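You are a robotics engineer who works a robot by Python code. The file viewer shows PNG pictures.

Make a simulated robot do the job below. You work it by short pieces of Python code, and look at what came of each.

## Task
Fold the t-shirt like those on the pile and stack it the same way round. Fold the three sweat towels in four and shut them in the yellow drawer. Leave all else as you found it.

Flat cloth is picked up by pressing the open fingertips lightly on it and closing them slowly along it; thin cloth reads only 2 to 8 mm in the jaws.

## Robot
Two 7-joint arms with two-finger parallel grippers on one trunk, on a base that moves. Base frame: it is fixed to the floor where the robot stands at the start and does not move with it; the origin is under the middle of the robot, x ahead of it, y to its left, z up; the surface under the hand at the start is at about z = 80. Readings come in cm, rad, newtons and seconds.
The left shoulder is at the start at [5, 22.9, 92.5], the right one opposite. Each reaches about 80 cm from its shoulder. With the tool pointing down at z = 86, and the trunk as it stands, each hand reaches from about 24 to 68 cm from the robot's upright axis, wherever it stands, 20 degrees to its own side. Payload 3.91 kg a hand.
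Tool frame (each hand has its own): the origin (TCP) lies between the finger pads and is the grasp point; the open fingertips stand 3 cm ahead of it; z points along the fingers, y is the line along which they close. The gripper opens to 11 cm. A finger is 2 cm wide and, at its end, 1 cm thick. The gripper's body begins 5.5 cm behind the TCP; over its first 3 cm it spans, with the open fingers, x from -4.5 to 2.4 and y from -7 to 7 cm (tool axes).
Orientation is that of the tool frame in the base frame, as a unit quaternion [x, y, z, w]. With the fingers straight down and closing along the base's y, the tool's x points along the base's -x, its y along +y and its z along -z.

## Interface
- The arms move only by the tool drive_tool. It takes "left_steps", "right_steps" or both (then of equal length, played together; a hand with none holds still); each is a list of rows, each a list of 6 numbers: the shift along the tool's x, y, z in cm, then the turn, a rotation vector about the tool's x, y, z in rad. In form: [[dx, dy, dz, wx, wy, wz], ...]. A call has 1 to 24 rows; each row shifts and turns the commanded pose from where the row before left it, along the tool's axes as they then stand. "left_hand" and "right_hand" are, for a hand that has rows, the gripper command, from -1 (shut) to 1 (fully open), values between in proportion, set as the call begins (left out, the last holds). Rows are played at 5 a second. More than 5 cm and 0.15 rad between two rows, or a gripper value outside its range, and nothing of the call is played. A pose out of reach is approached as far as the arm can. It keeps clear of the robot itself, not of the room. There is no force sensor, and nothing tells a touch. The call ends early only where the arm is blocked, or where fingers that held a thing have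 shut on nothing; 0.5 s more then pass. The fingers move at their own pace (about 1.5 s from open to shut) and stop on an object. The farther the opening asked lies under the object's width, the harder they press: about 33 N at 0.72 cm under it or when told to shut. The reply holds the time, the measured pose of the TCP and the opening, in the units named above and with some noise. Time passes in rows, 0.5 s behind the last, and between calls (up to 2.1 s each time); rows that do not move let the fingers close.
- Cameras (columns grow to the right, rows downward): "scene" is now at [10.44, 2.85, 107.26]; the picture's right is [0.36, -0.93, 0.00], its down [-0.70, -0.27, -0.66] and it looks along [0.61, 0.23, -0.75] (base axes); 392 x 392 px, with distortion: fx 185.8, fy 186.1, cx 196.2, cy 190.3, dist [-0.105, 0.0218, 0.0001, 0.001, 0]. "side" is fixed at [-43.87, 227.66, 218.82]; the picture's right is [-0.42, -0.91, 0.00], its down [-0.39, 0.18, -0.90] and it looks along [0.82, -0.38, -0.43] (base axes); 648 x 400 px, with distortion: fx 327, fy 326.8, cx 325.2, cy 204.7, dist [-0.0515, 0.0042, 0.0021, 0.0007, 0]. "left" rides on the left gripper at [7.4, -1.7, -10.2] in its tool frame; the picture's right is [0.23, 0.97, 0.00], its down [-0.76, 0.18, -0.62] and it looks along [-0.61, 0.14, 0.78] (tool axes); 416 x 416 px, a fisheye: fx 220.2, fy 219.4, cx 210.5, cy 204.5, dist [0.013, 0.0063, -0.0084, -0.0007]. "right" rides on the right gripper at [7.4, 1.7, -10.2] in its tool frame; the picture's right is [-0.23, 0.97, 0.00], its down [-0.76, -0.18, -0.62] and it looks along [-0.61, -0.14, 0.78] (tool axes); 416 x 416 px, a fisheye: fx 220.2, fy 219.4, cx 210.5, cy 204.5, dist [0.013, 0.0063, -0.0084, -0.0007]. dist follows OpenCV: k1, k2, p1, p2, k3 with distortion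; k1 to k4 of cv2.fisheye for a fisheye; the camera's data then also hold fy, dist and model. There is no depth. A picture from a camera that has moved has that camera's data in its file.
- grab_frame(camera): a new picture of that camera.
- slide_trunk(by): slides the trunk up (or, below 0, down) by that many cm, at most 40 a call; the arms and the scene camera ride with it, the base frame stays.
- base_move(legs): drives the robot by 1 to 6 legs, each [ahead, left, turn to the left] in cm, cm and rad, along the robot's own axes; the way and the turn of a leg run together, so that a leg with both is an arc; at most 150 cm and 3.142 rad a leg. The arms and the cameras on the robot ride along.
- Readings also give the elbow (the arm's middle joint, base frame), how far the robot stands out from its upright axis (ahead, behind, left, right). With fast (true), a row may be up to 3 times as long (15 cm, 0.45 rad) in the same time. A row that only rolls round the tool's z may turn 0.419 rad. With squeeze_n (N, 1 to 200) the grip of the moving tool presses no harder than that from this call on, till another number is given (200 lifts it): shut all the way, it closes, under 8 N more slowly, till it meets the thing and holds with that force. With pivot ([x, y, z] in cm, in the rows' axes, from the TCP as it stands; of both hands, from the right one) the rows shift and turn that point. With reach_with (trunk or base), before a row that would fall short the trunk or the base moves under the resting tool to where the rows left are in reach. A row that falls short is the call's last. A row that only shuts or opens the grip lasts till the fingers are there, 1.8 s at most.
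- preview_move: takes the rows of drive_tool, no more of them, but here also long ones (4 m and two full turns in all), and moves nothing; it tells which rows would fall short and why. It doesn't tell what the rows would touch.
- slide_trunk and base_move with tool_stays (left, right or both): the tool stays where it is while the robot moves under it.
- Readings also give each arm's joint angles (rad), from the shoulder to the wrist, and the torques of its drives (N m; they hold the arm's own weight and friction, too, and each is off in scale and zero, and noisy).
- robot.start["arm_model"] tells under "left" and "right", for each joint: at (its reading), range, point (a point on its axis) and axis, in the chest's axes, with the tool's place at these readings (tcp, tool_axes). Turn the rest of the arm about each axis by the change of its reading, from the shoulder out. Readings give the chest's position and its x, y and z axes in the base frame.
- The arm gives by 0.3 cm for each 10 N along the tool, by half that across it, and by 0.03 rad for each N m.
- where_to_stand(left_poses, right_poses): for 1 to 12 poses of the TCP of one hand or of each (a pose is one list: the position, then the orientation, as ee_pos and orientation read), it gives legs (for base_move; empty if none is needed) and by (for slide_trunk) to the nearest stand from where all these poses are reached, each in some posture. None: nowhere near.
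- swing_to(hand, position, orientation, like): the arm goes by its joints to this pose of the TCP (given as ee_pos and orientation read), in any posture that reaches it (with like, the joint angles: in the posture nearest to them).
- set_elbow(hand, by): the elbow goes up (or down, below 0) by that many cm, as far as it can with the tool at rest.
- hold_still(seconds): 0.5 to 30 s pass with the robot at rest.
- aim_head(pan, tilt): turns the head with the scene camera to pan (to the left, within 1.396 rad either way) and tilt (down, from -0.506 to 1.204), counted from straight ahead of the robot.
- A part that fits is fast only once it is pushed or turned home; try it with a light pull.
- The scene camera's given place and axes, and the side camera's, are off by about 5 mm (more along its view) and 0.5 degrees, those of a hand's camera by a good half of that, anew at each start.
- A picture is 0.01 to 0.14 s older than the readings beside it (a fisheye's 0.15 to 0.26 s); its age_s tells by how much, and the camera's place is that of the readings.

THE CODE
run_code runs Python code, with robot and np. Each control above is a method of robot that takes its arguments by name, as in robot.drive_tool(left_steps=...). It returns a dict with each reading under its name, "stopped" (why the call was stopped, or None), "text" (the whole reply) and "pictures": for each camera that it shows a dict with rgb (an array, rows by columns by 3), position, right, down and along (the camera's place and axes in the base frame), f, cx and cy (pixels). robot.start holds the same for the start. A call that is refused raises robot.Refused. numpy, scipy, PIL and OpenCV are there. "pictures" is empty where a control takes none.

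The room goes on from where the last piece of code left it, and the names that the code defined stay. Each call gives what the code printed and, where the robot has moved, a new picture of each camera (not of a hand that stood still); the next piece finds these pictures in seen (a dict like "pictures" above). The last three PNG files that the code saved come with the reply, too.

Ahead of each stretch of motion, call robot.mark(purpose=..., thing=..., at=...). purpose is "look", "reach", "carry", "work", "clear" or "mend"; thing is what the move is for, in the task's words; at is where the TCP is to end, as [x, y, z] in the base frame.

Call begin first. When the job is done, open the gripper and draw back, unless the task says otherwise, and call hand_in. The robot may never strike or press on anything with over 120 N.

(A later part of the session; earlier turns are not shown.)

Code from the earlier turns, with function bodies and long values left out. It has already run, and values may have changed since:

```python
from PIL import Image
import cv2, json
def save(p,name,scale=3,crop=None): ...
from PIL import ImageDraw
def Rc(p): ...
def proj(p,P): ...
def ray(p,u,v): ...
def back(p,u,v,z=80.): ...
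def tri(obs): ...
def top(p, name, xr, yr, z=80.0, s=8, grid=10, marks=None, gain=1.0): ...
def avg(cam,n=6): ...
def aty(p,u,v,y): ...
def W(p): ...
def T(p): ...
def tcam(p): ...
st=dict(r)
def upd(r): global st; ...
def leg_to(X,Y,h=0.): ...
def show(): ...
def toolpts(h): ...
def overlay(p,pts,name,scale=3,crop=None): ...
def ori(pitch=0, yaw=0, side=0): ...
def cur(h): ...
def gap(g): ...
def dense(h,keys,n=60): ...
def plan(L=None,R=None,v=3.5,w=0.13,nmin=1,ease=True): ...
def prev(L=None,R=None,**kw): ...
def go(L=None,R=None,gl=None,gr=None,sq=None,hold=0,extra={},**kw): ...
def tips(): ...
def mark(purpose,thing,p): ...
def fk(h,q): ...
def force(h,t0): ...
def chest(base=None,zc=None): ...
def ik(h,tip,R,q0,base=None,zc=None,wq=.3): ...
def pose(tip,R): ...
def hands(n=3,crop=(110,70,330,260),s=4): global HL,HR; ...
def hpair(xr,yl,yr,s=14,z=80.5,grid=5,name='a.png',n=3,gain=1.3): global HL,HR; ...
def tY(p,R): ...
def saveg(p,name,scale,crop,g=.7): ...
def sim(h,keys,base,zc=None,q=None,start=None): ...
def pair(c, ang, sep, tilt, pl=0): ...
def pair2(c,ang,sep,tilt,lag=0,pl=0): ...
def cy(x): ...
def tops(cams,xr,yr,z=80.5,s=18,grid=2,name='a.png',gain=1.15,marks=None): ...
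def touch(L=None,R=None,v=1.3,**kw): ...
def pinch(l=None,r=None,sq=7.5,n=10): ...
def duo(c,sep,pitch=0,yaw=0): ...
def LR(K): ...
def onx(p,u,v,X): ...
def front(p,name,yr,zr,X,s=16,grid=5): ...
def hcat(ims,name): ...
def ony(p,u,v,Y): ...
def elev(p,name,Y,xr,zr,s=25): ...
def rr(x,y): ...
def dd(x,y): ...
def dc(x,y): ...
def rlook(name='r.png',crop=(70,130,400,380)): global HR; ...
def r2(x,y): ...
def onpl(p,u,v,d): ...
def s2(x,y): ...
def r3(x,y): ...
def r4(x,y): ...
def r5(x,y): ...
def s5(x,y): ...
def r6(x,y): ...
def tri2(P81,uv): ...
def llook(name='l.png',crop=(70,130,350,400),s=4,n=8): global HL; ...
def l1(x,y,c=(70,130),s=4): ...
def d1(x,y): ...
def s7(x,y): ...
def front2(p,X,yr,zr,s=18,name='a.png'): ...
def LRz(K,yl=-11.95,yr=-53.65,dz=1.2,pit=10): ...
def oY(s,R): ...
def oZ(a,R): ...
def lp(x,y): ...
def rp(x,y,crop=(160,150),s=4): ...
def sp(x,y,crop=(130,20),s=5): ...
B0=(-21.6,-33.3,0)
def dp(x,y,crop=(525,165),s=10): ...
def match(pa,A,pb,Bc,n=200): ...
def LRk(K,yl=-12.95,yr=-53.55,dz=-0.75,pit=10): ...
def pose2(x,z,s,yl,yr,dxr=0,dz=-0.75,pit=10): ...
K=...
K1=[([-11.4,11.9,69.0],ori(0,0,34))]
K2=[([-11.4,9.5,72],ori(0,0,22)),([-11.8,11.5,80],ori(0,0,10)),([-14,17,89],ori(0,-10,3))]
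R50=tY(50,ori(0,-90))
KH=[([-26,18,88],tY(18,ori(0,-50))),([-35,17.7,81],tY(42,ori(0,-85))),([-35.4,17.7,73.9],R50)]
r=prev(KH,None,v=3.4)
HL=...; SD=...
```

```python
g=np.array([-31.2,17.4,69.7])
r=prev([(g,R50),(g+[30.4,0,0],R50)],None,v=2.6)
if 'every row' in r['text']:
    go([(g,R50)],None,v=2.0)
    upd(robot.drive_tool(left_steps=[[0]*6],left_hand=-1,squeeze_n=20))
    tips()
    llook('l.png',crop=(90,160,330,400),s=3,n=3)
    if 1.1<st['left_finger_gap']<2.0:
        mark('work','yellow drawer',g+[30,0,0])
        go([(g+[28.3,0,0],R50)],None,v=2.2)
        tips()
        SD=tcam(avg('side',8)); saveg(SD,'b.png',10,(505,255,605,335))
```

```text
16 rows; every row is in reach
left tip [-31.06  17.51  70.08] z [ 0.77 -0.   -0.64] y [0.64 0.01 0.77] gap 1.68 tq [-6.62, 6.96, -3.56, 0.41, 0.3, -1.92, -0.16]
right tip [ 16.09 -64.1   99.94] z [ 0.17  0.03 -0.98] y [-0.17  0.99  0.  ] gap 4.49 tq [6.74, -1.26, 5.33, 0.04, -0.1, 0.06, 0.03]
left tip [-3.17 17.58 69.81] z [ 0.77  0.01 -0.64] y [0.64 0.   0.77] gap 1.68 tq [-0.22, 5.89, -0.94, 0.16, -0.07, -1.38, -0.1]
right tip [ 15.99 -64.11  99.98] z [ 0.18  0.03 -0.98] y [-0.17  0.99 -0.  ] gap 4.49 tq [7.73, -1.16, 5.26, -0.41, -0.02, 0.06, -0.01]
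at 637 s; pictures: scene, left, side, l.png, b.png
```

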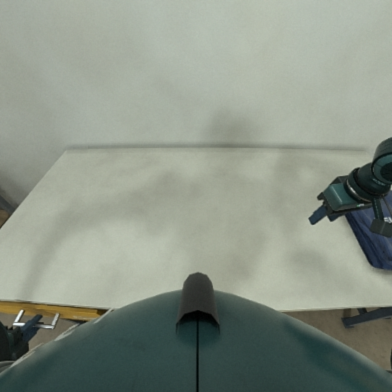

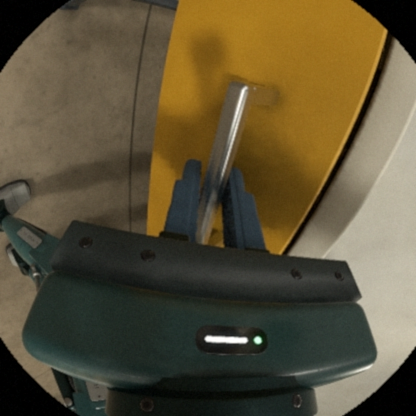

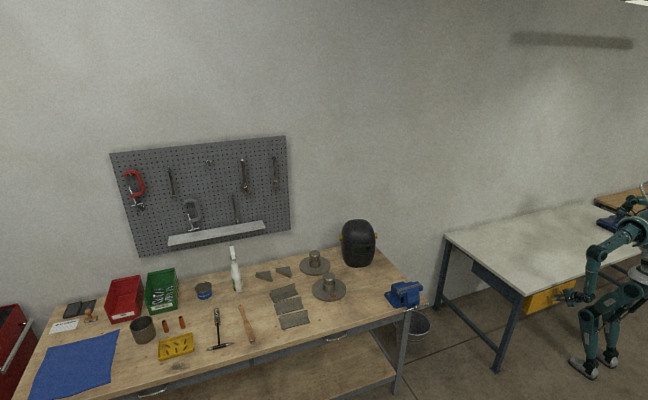

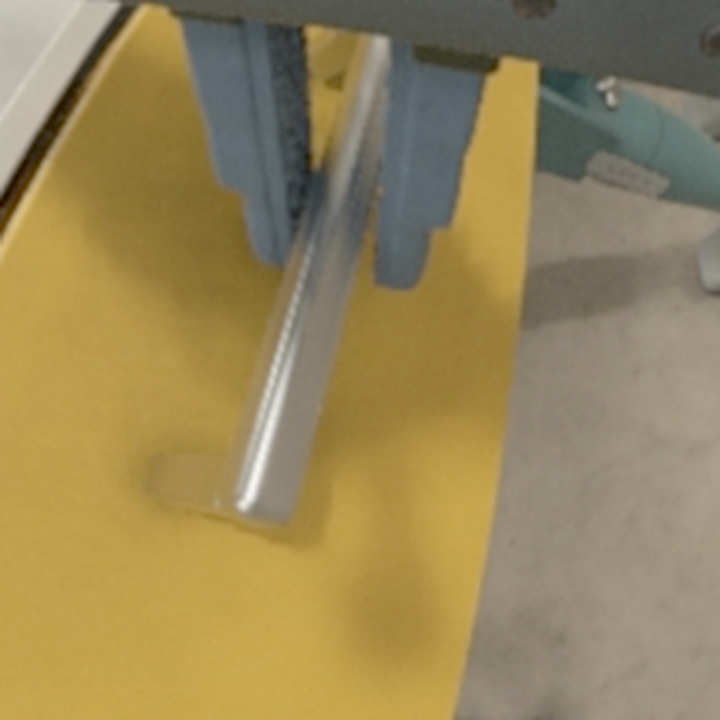

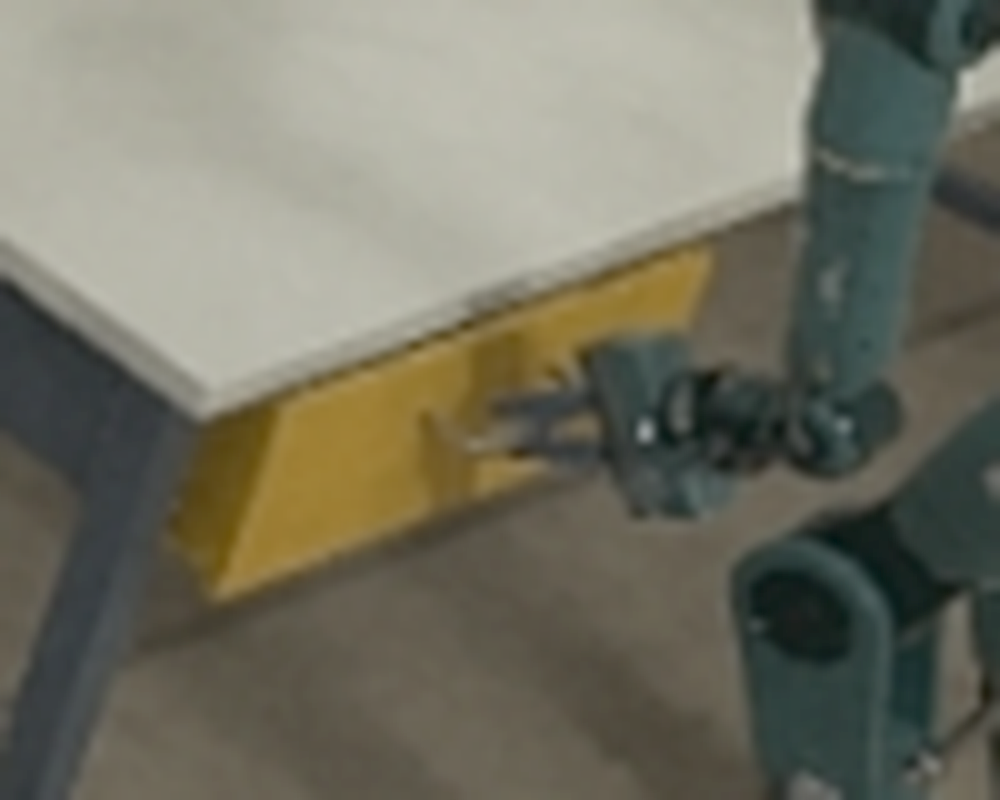

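```python
t0=st['left_joint torques']; p0=cur('left')[0]
go([([p0[0]+2.4,p0[1],69.95],R50)],None,v=0.7,ease=False)
print(cur('left')[0].round(2),'target',round(p0[0]+2.4,2),'F',force('left',t0),'gap',st['left_finger_gap'])
SD=tcam(avg('side',10))
def pair_(crop,s,name):
    a=Image.fromarray(np.asarray(robot.start['pictures']['side']['rgb']).astype(np.uint8)).crop(crop); b=Image.fromarray(SD['rgb']).crop(crop)
    w,h=a.size; I=Image.new('RGB',(2*w,h)); I.paste(a,(0,0)); I.paste(b,(w,0)); I=I.resize((2*w*s,h*s),Image.LANCZOS)
    Image.fromarray((255*(np.asarray(I)/255.)**.7).astype(np.uint8)).save(name)
pair_((512,272,582,322),10,'b.png')
llook('l.png',crop=(0,100,330,400),s=3,n=3)
```

```text
[-0.82 17.61 69.77] target -0.77 F [-0.9  0.3 -2.1] gap 1.68
at 638 s; pictures: scene, left, side, b.png, l.png
```

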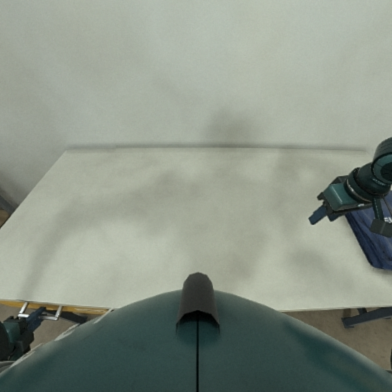

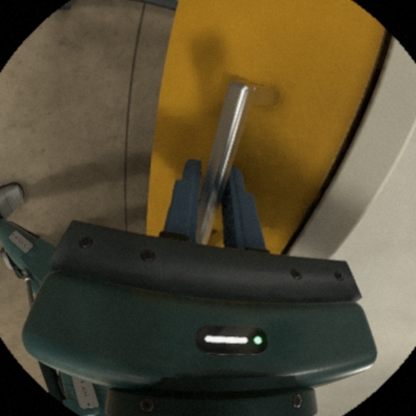

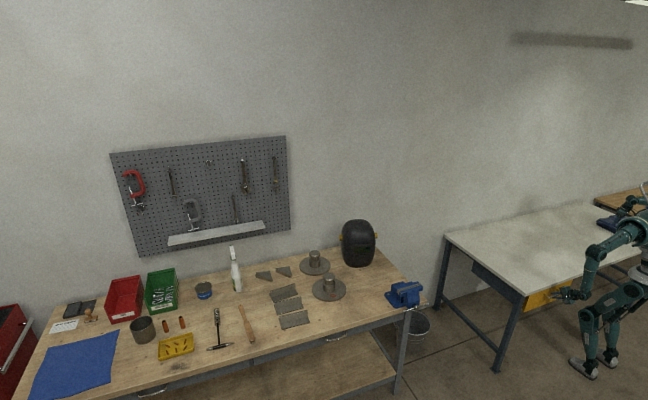

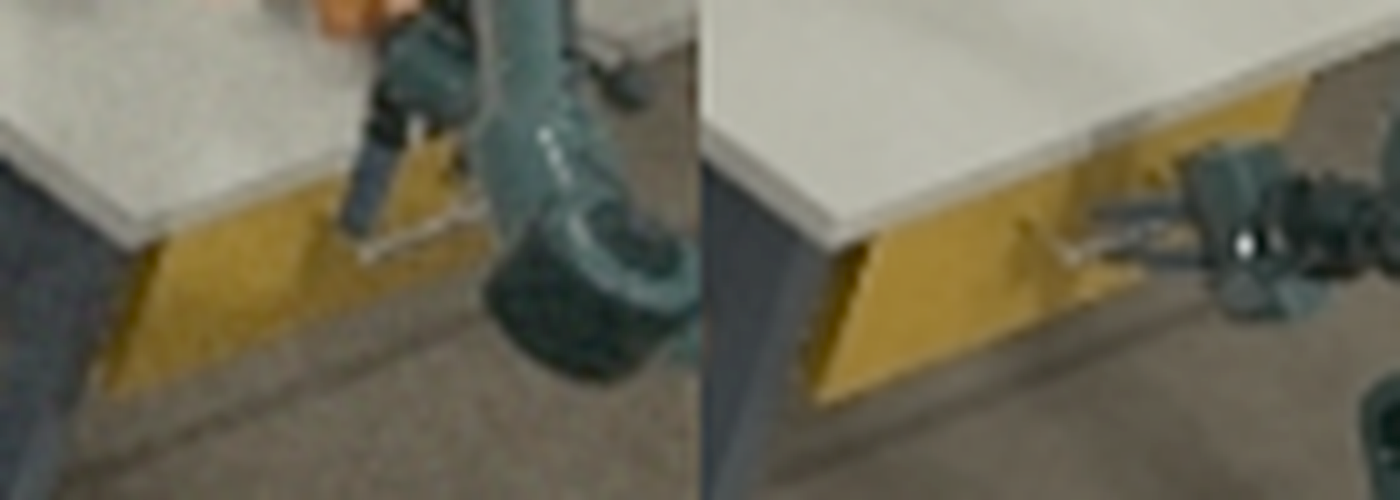

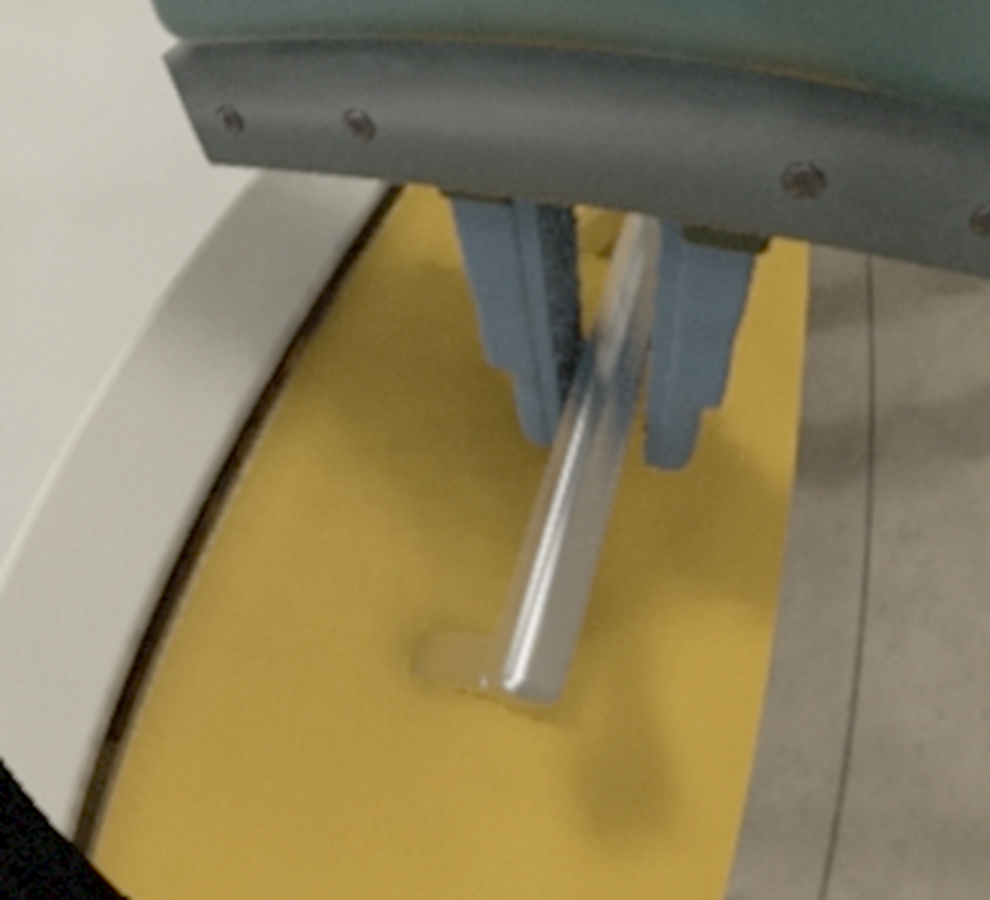

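```python
t0=st['left_joint torques']; p0=cur('left')[0]
go([([p0[0]+0.95,p0[1],69.9],R50)],None,v=0.4,ease=False)
print(cur('left')[0].round(2),'target',round(p0[0]+.95,2),'F',force('left',t0),'gap',st['left_finger_gap'])
SD=tcam(avg('side',10)); pair_((512,272,582,322),10,'b.png')
llook('l.png',crop=(0,100,330,400),s=3,n=3)
```

```text
[-0.43 17.54 69.7 ] target 0.13 F [-9.  -0.1 -1.9] gap 1.68
at 639 s; pictures: scene, left, side, b.png, l.png
```

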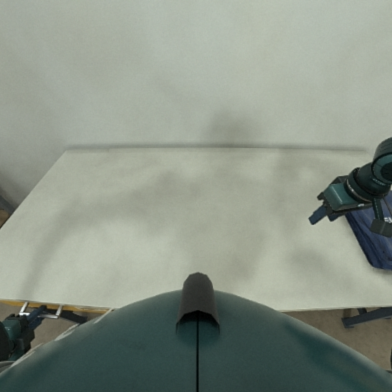

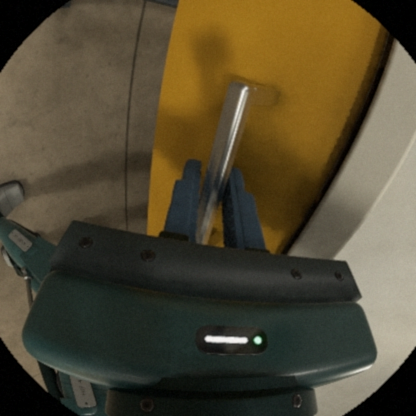

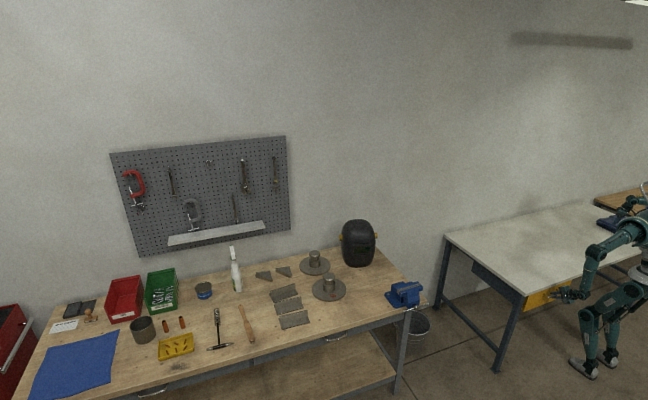

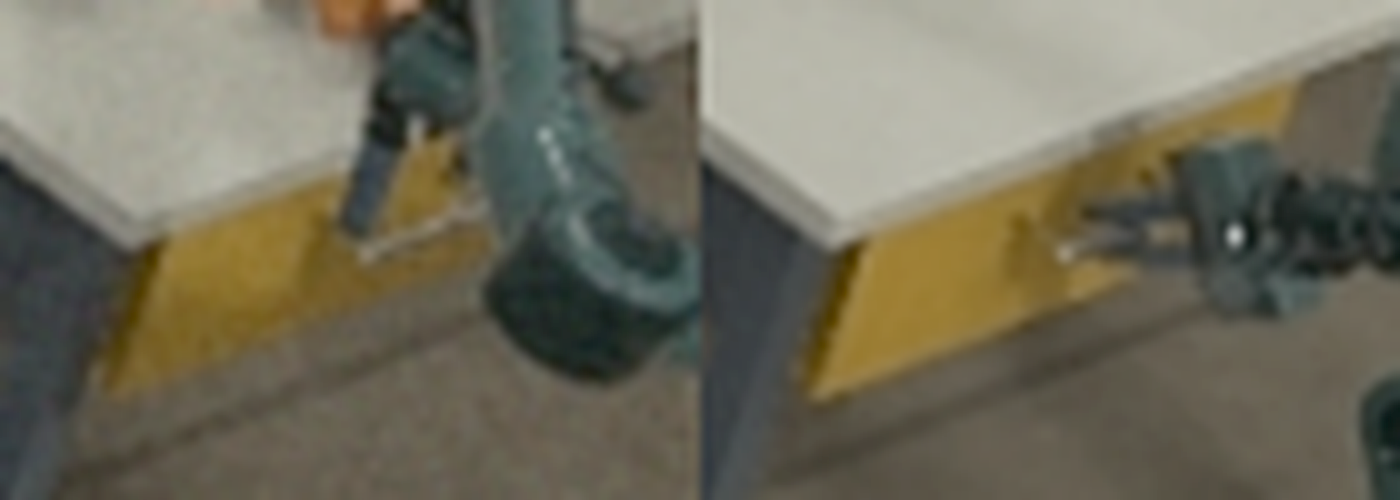

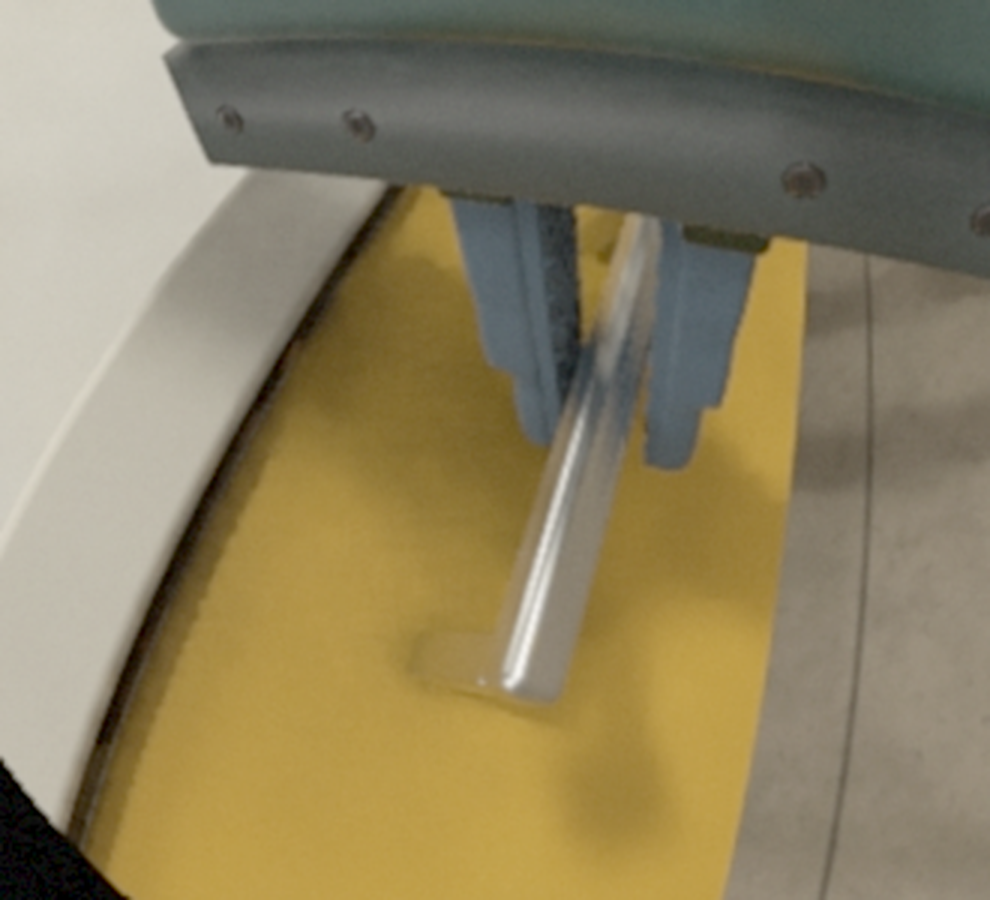

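```python
p0=cur('left')[0]
K=[(p0+[-4.2,0,3.6],R50),([-11,15,82],tY(42,ori(0,-75))),([-10,10,93],tY(30,ori(0,-45)))]
r=prev(K,None,v=3.0)
if 'every row' in r['text']:
    mark('clear','yellow drawer',K[-1][0])
    go([(p0+[0.05,0,0.05],R50)],None,gl=4.2,nmin=3,ease=False); print(st['left_finger_gap'])
    if st['left_finger_gap']>3:
        go(K,None,v=3.0,gl=4.5)
tips()
SD=tcam(avg('side',10)); pair_((512,272,582,322),10,'b.png')
HR=tcam(avg('right',8)); S=tcam(avg('scene',8))
tops([HR,S],(0,55),(-128,-84),z=87,s=13,grid=5,gain=1.6)
saveg(SD,'c.png',6,(430,170,648,380))
```

```text
12 rows; every row is in reach
3.96
left tip [-9.66  9.93 93.07] z [ 0.52  0.   -0.85] y [0.6  0.71 0.37] gap 4.46 tq [0.02, 9.51, -1.32, 0.49, -0.12, 0.54, 0.04]
right tip [ 16.03 -63.99 100.02] z [ 0.17  0.03 -0.98] y [-0.17  0.99  0.  ] gap 4.49 tq [6.7, -0.89, 5.34, -0.63, 0.04, 0.14, -0.08]
at 643 s; pictures: scene, left, side, b.png, a.png, c.png
```

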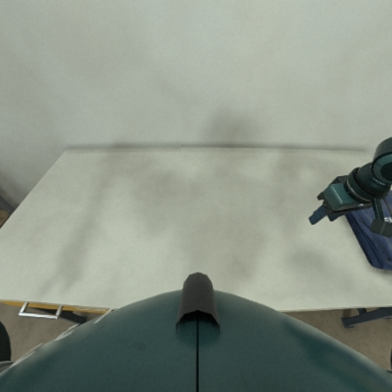

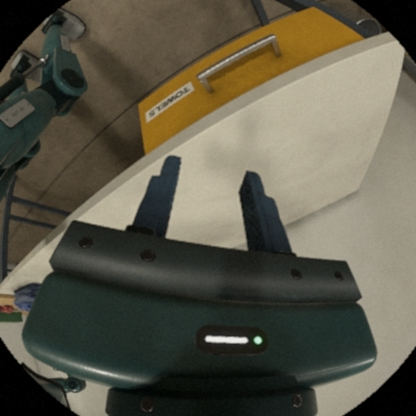

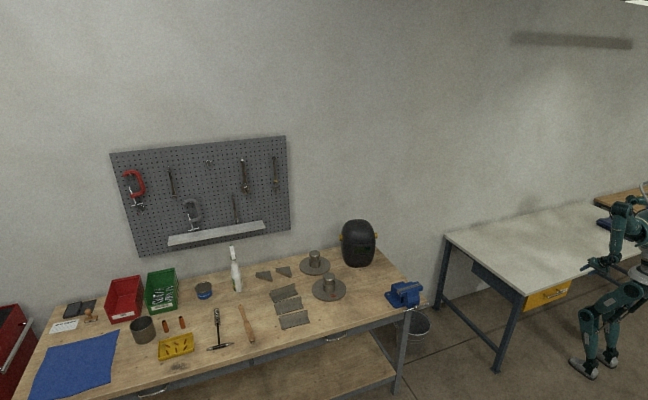

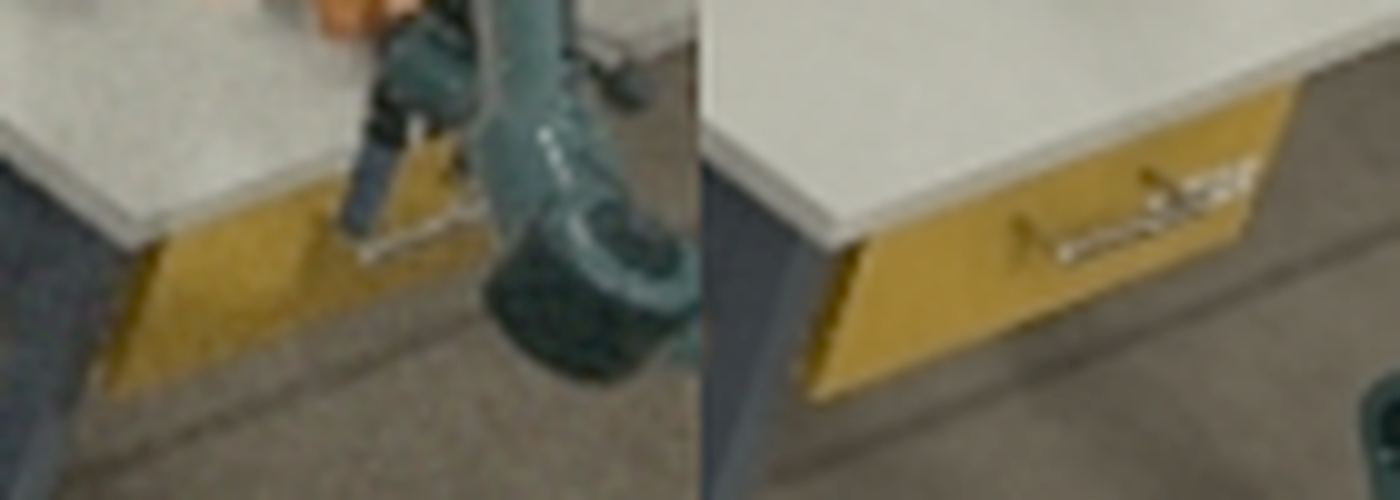

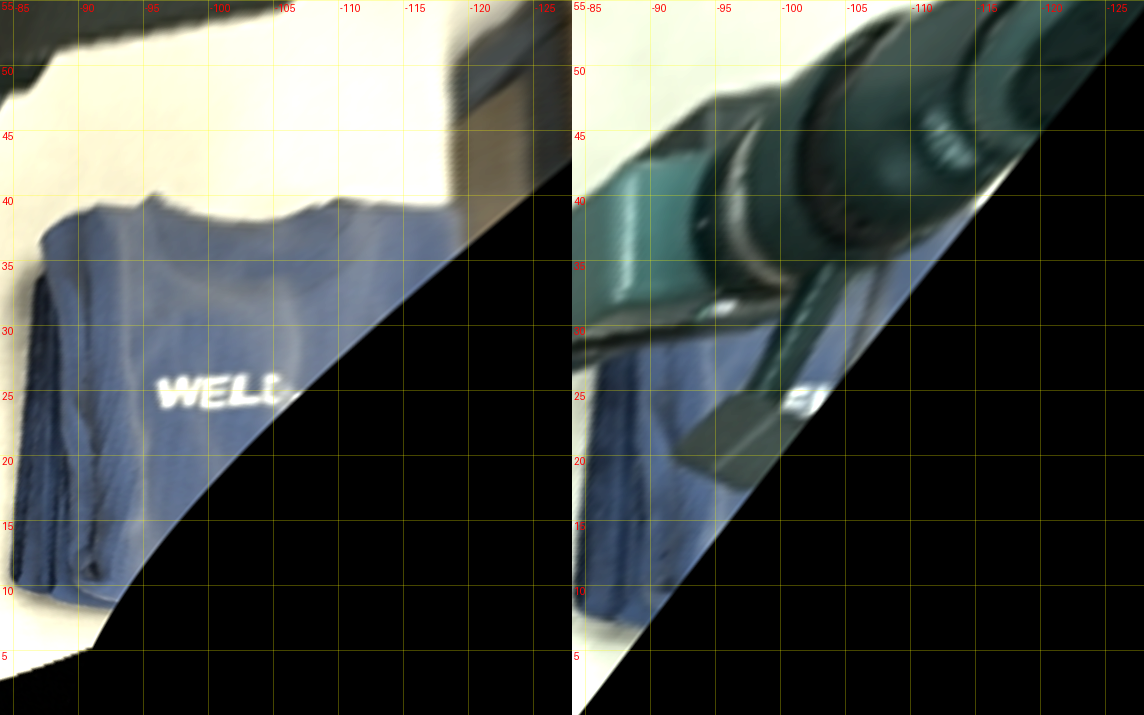

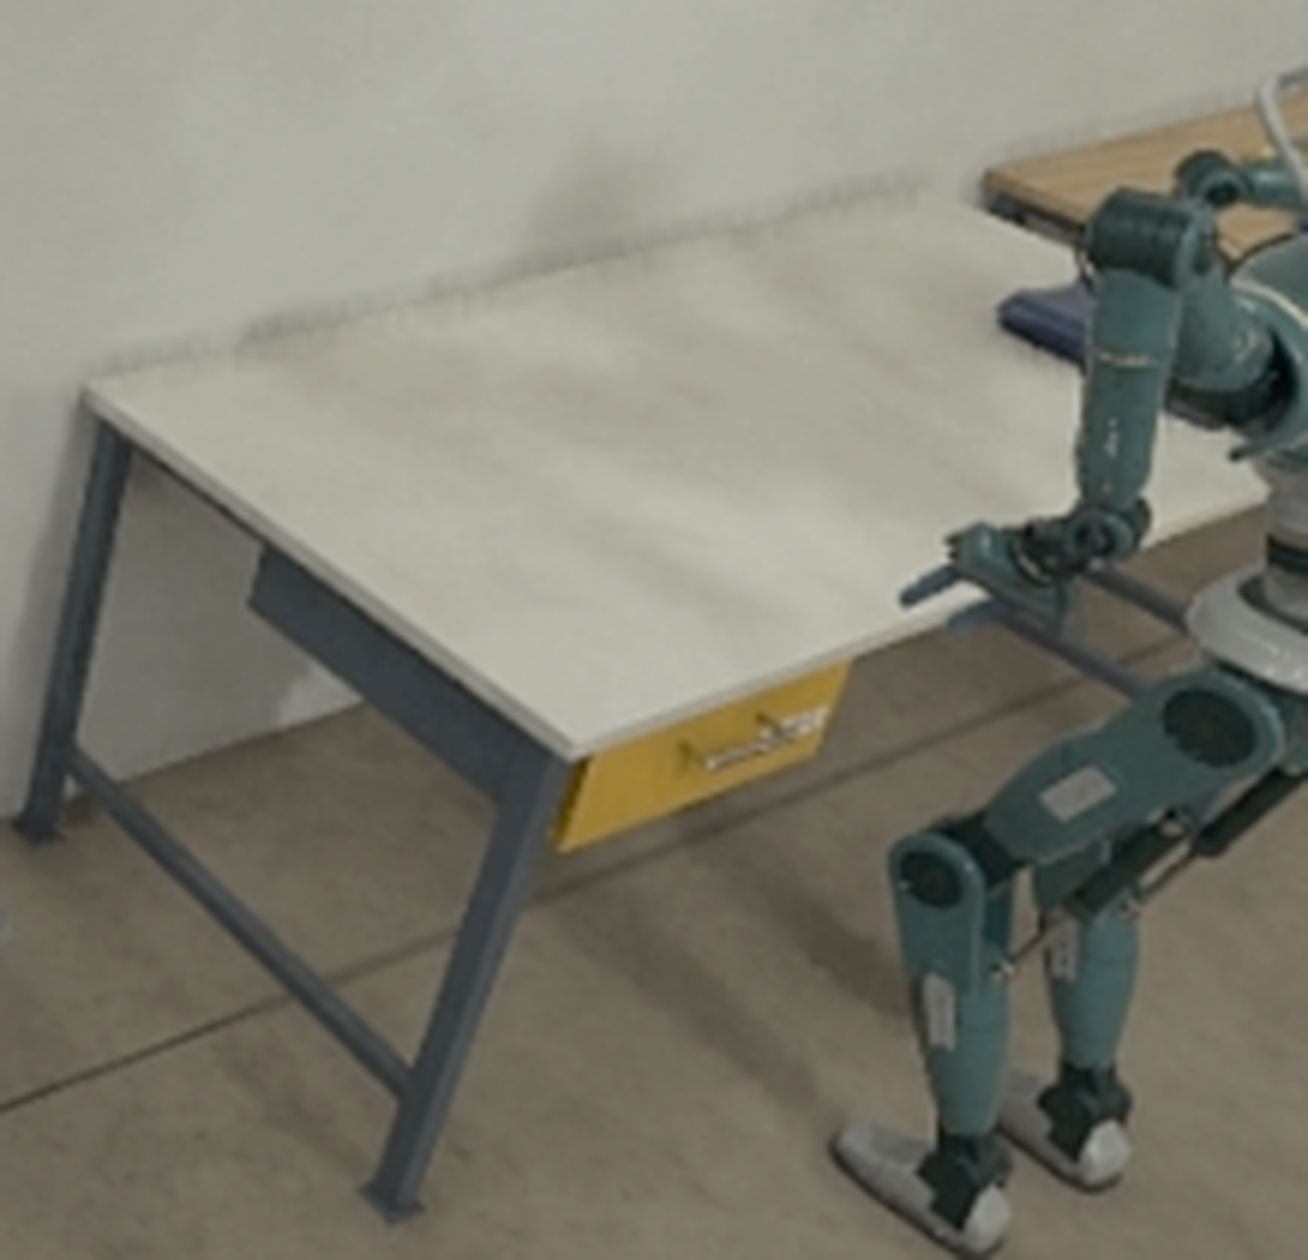

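```python
pair_((570,180,648,240),9,'b.png')
a=np.asarray(robot.start['pictures']['side']['rgb']).astype(float); b=SD['rgb'].astype(float)
b2=b*(a.mean((0,1))/b.mean((0,1)))
d=cv2.GaussianBlur(np.abs(cv2.GaussianBlur(a,(0,0),1)-cv2.GaussianBlur(b2,(0,0),1)).max(2),(0,0),.6)
Image.fromarray(np.clip(d*6,0,255).astype(np.uint8)).resize((1296,800)).save('a.png')
```

```text
at 643 s; pictures: b.png, a.png
```

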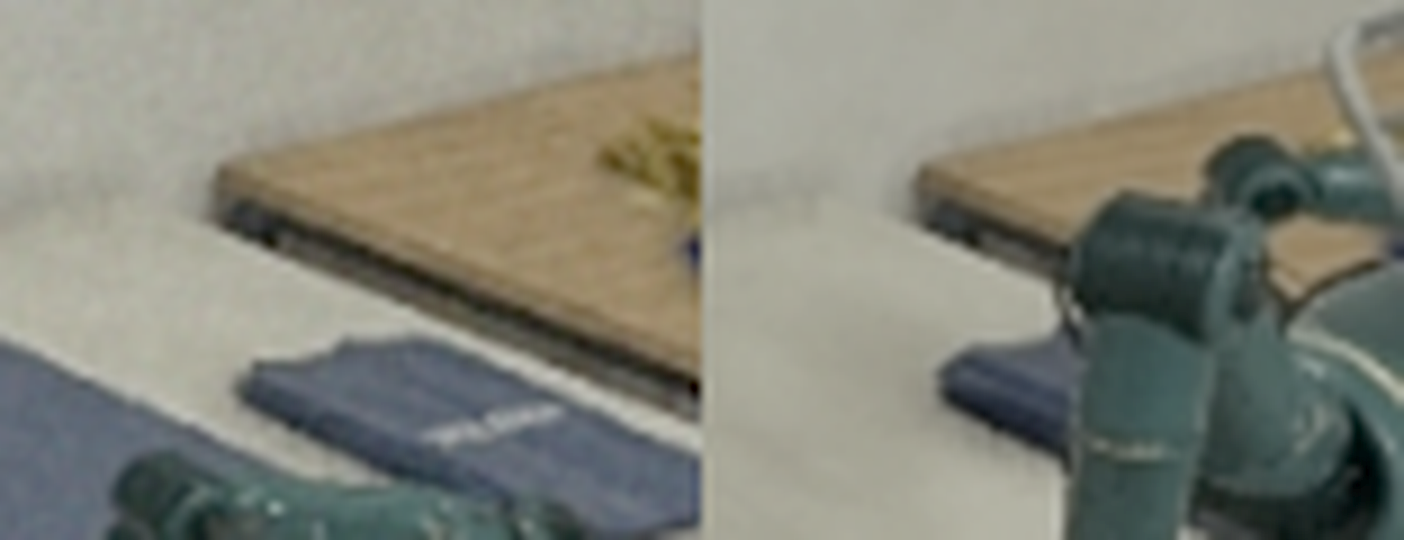

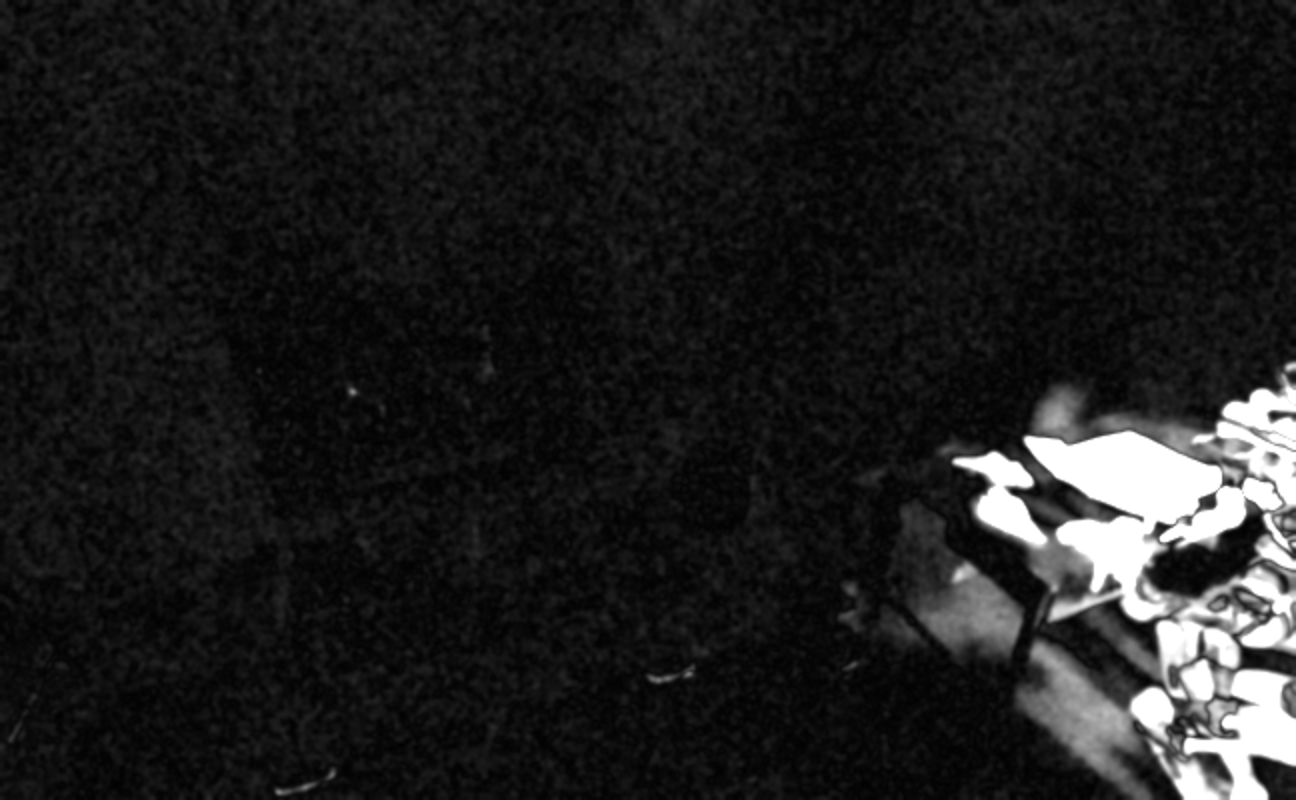

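Request:
hand_in()

```text
Handed in.
```

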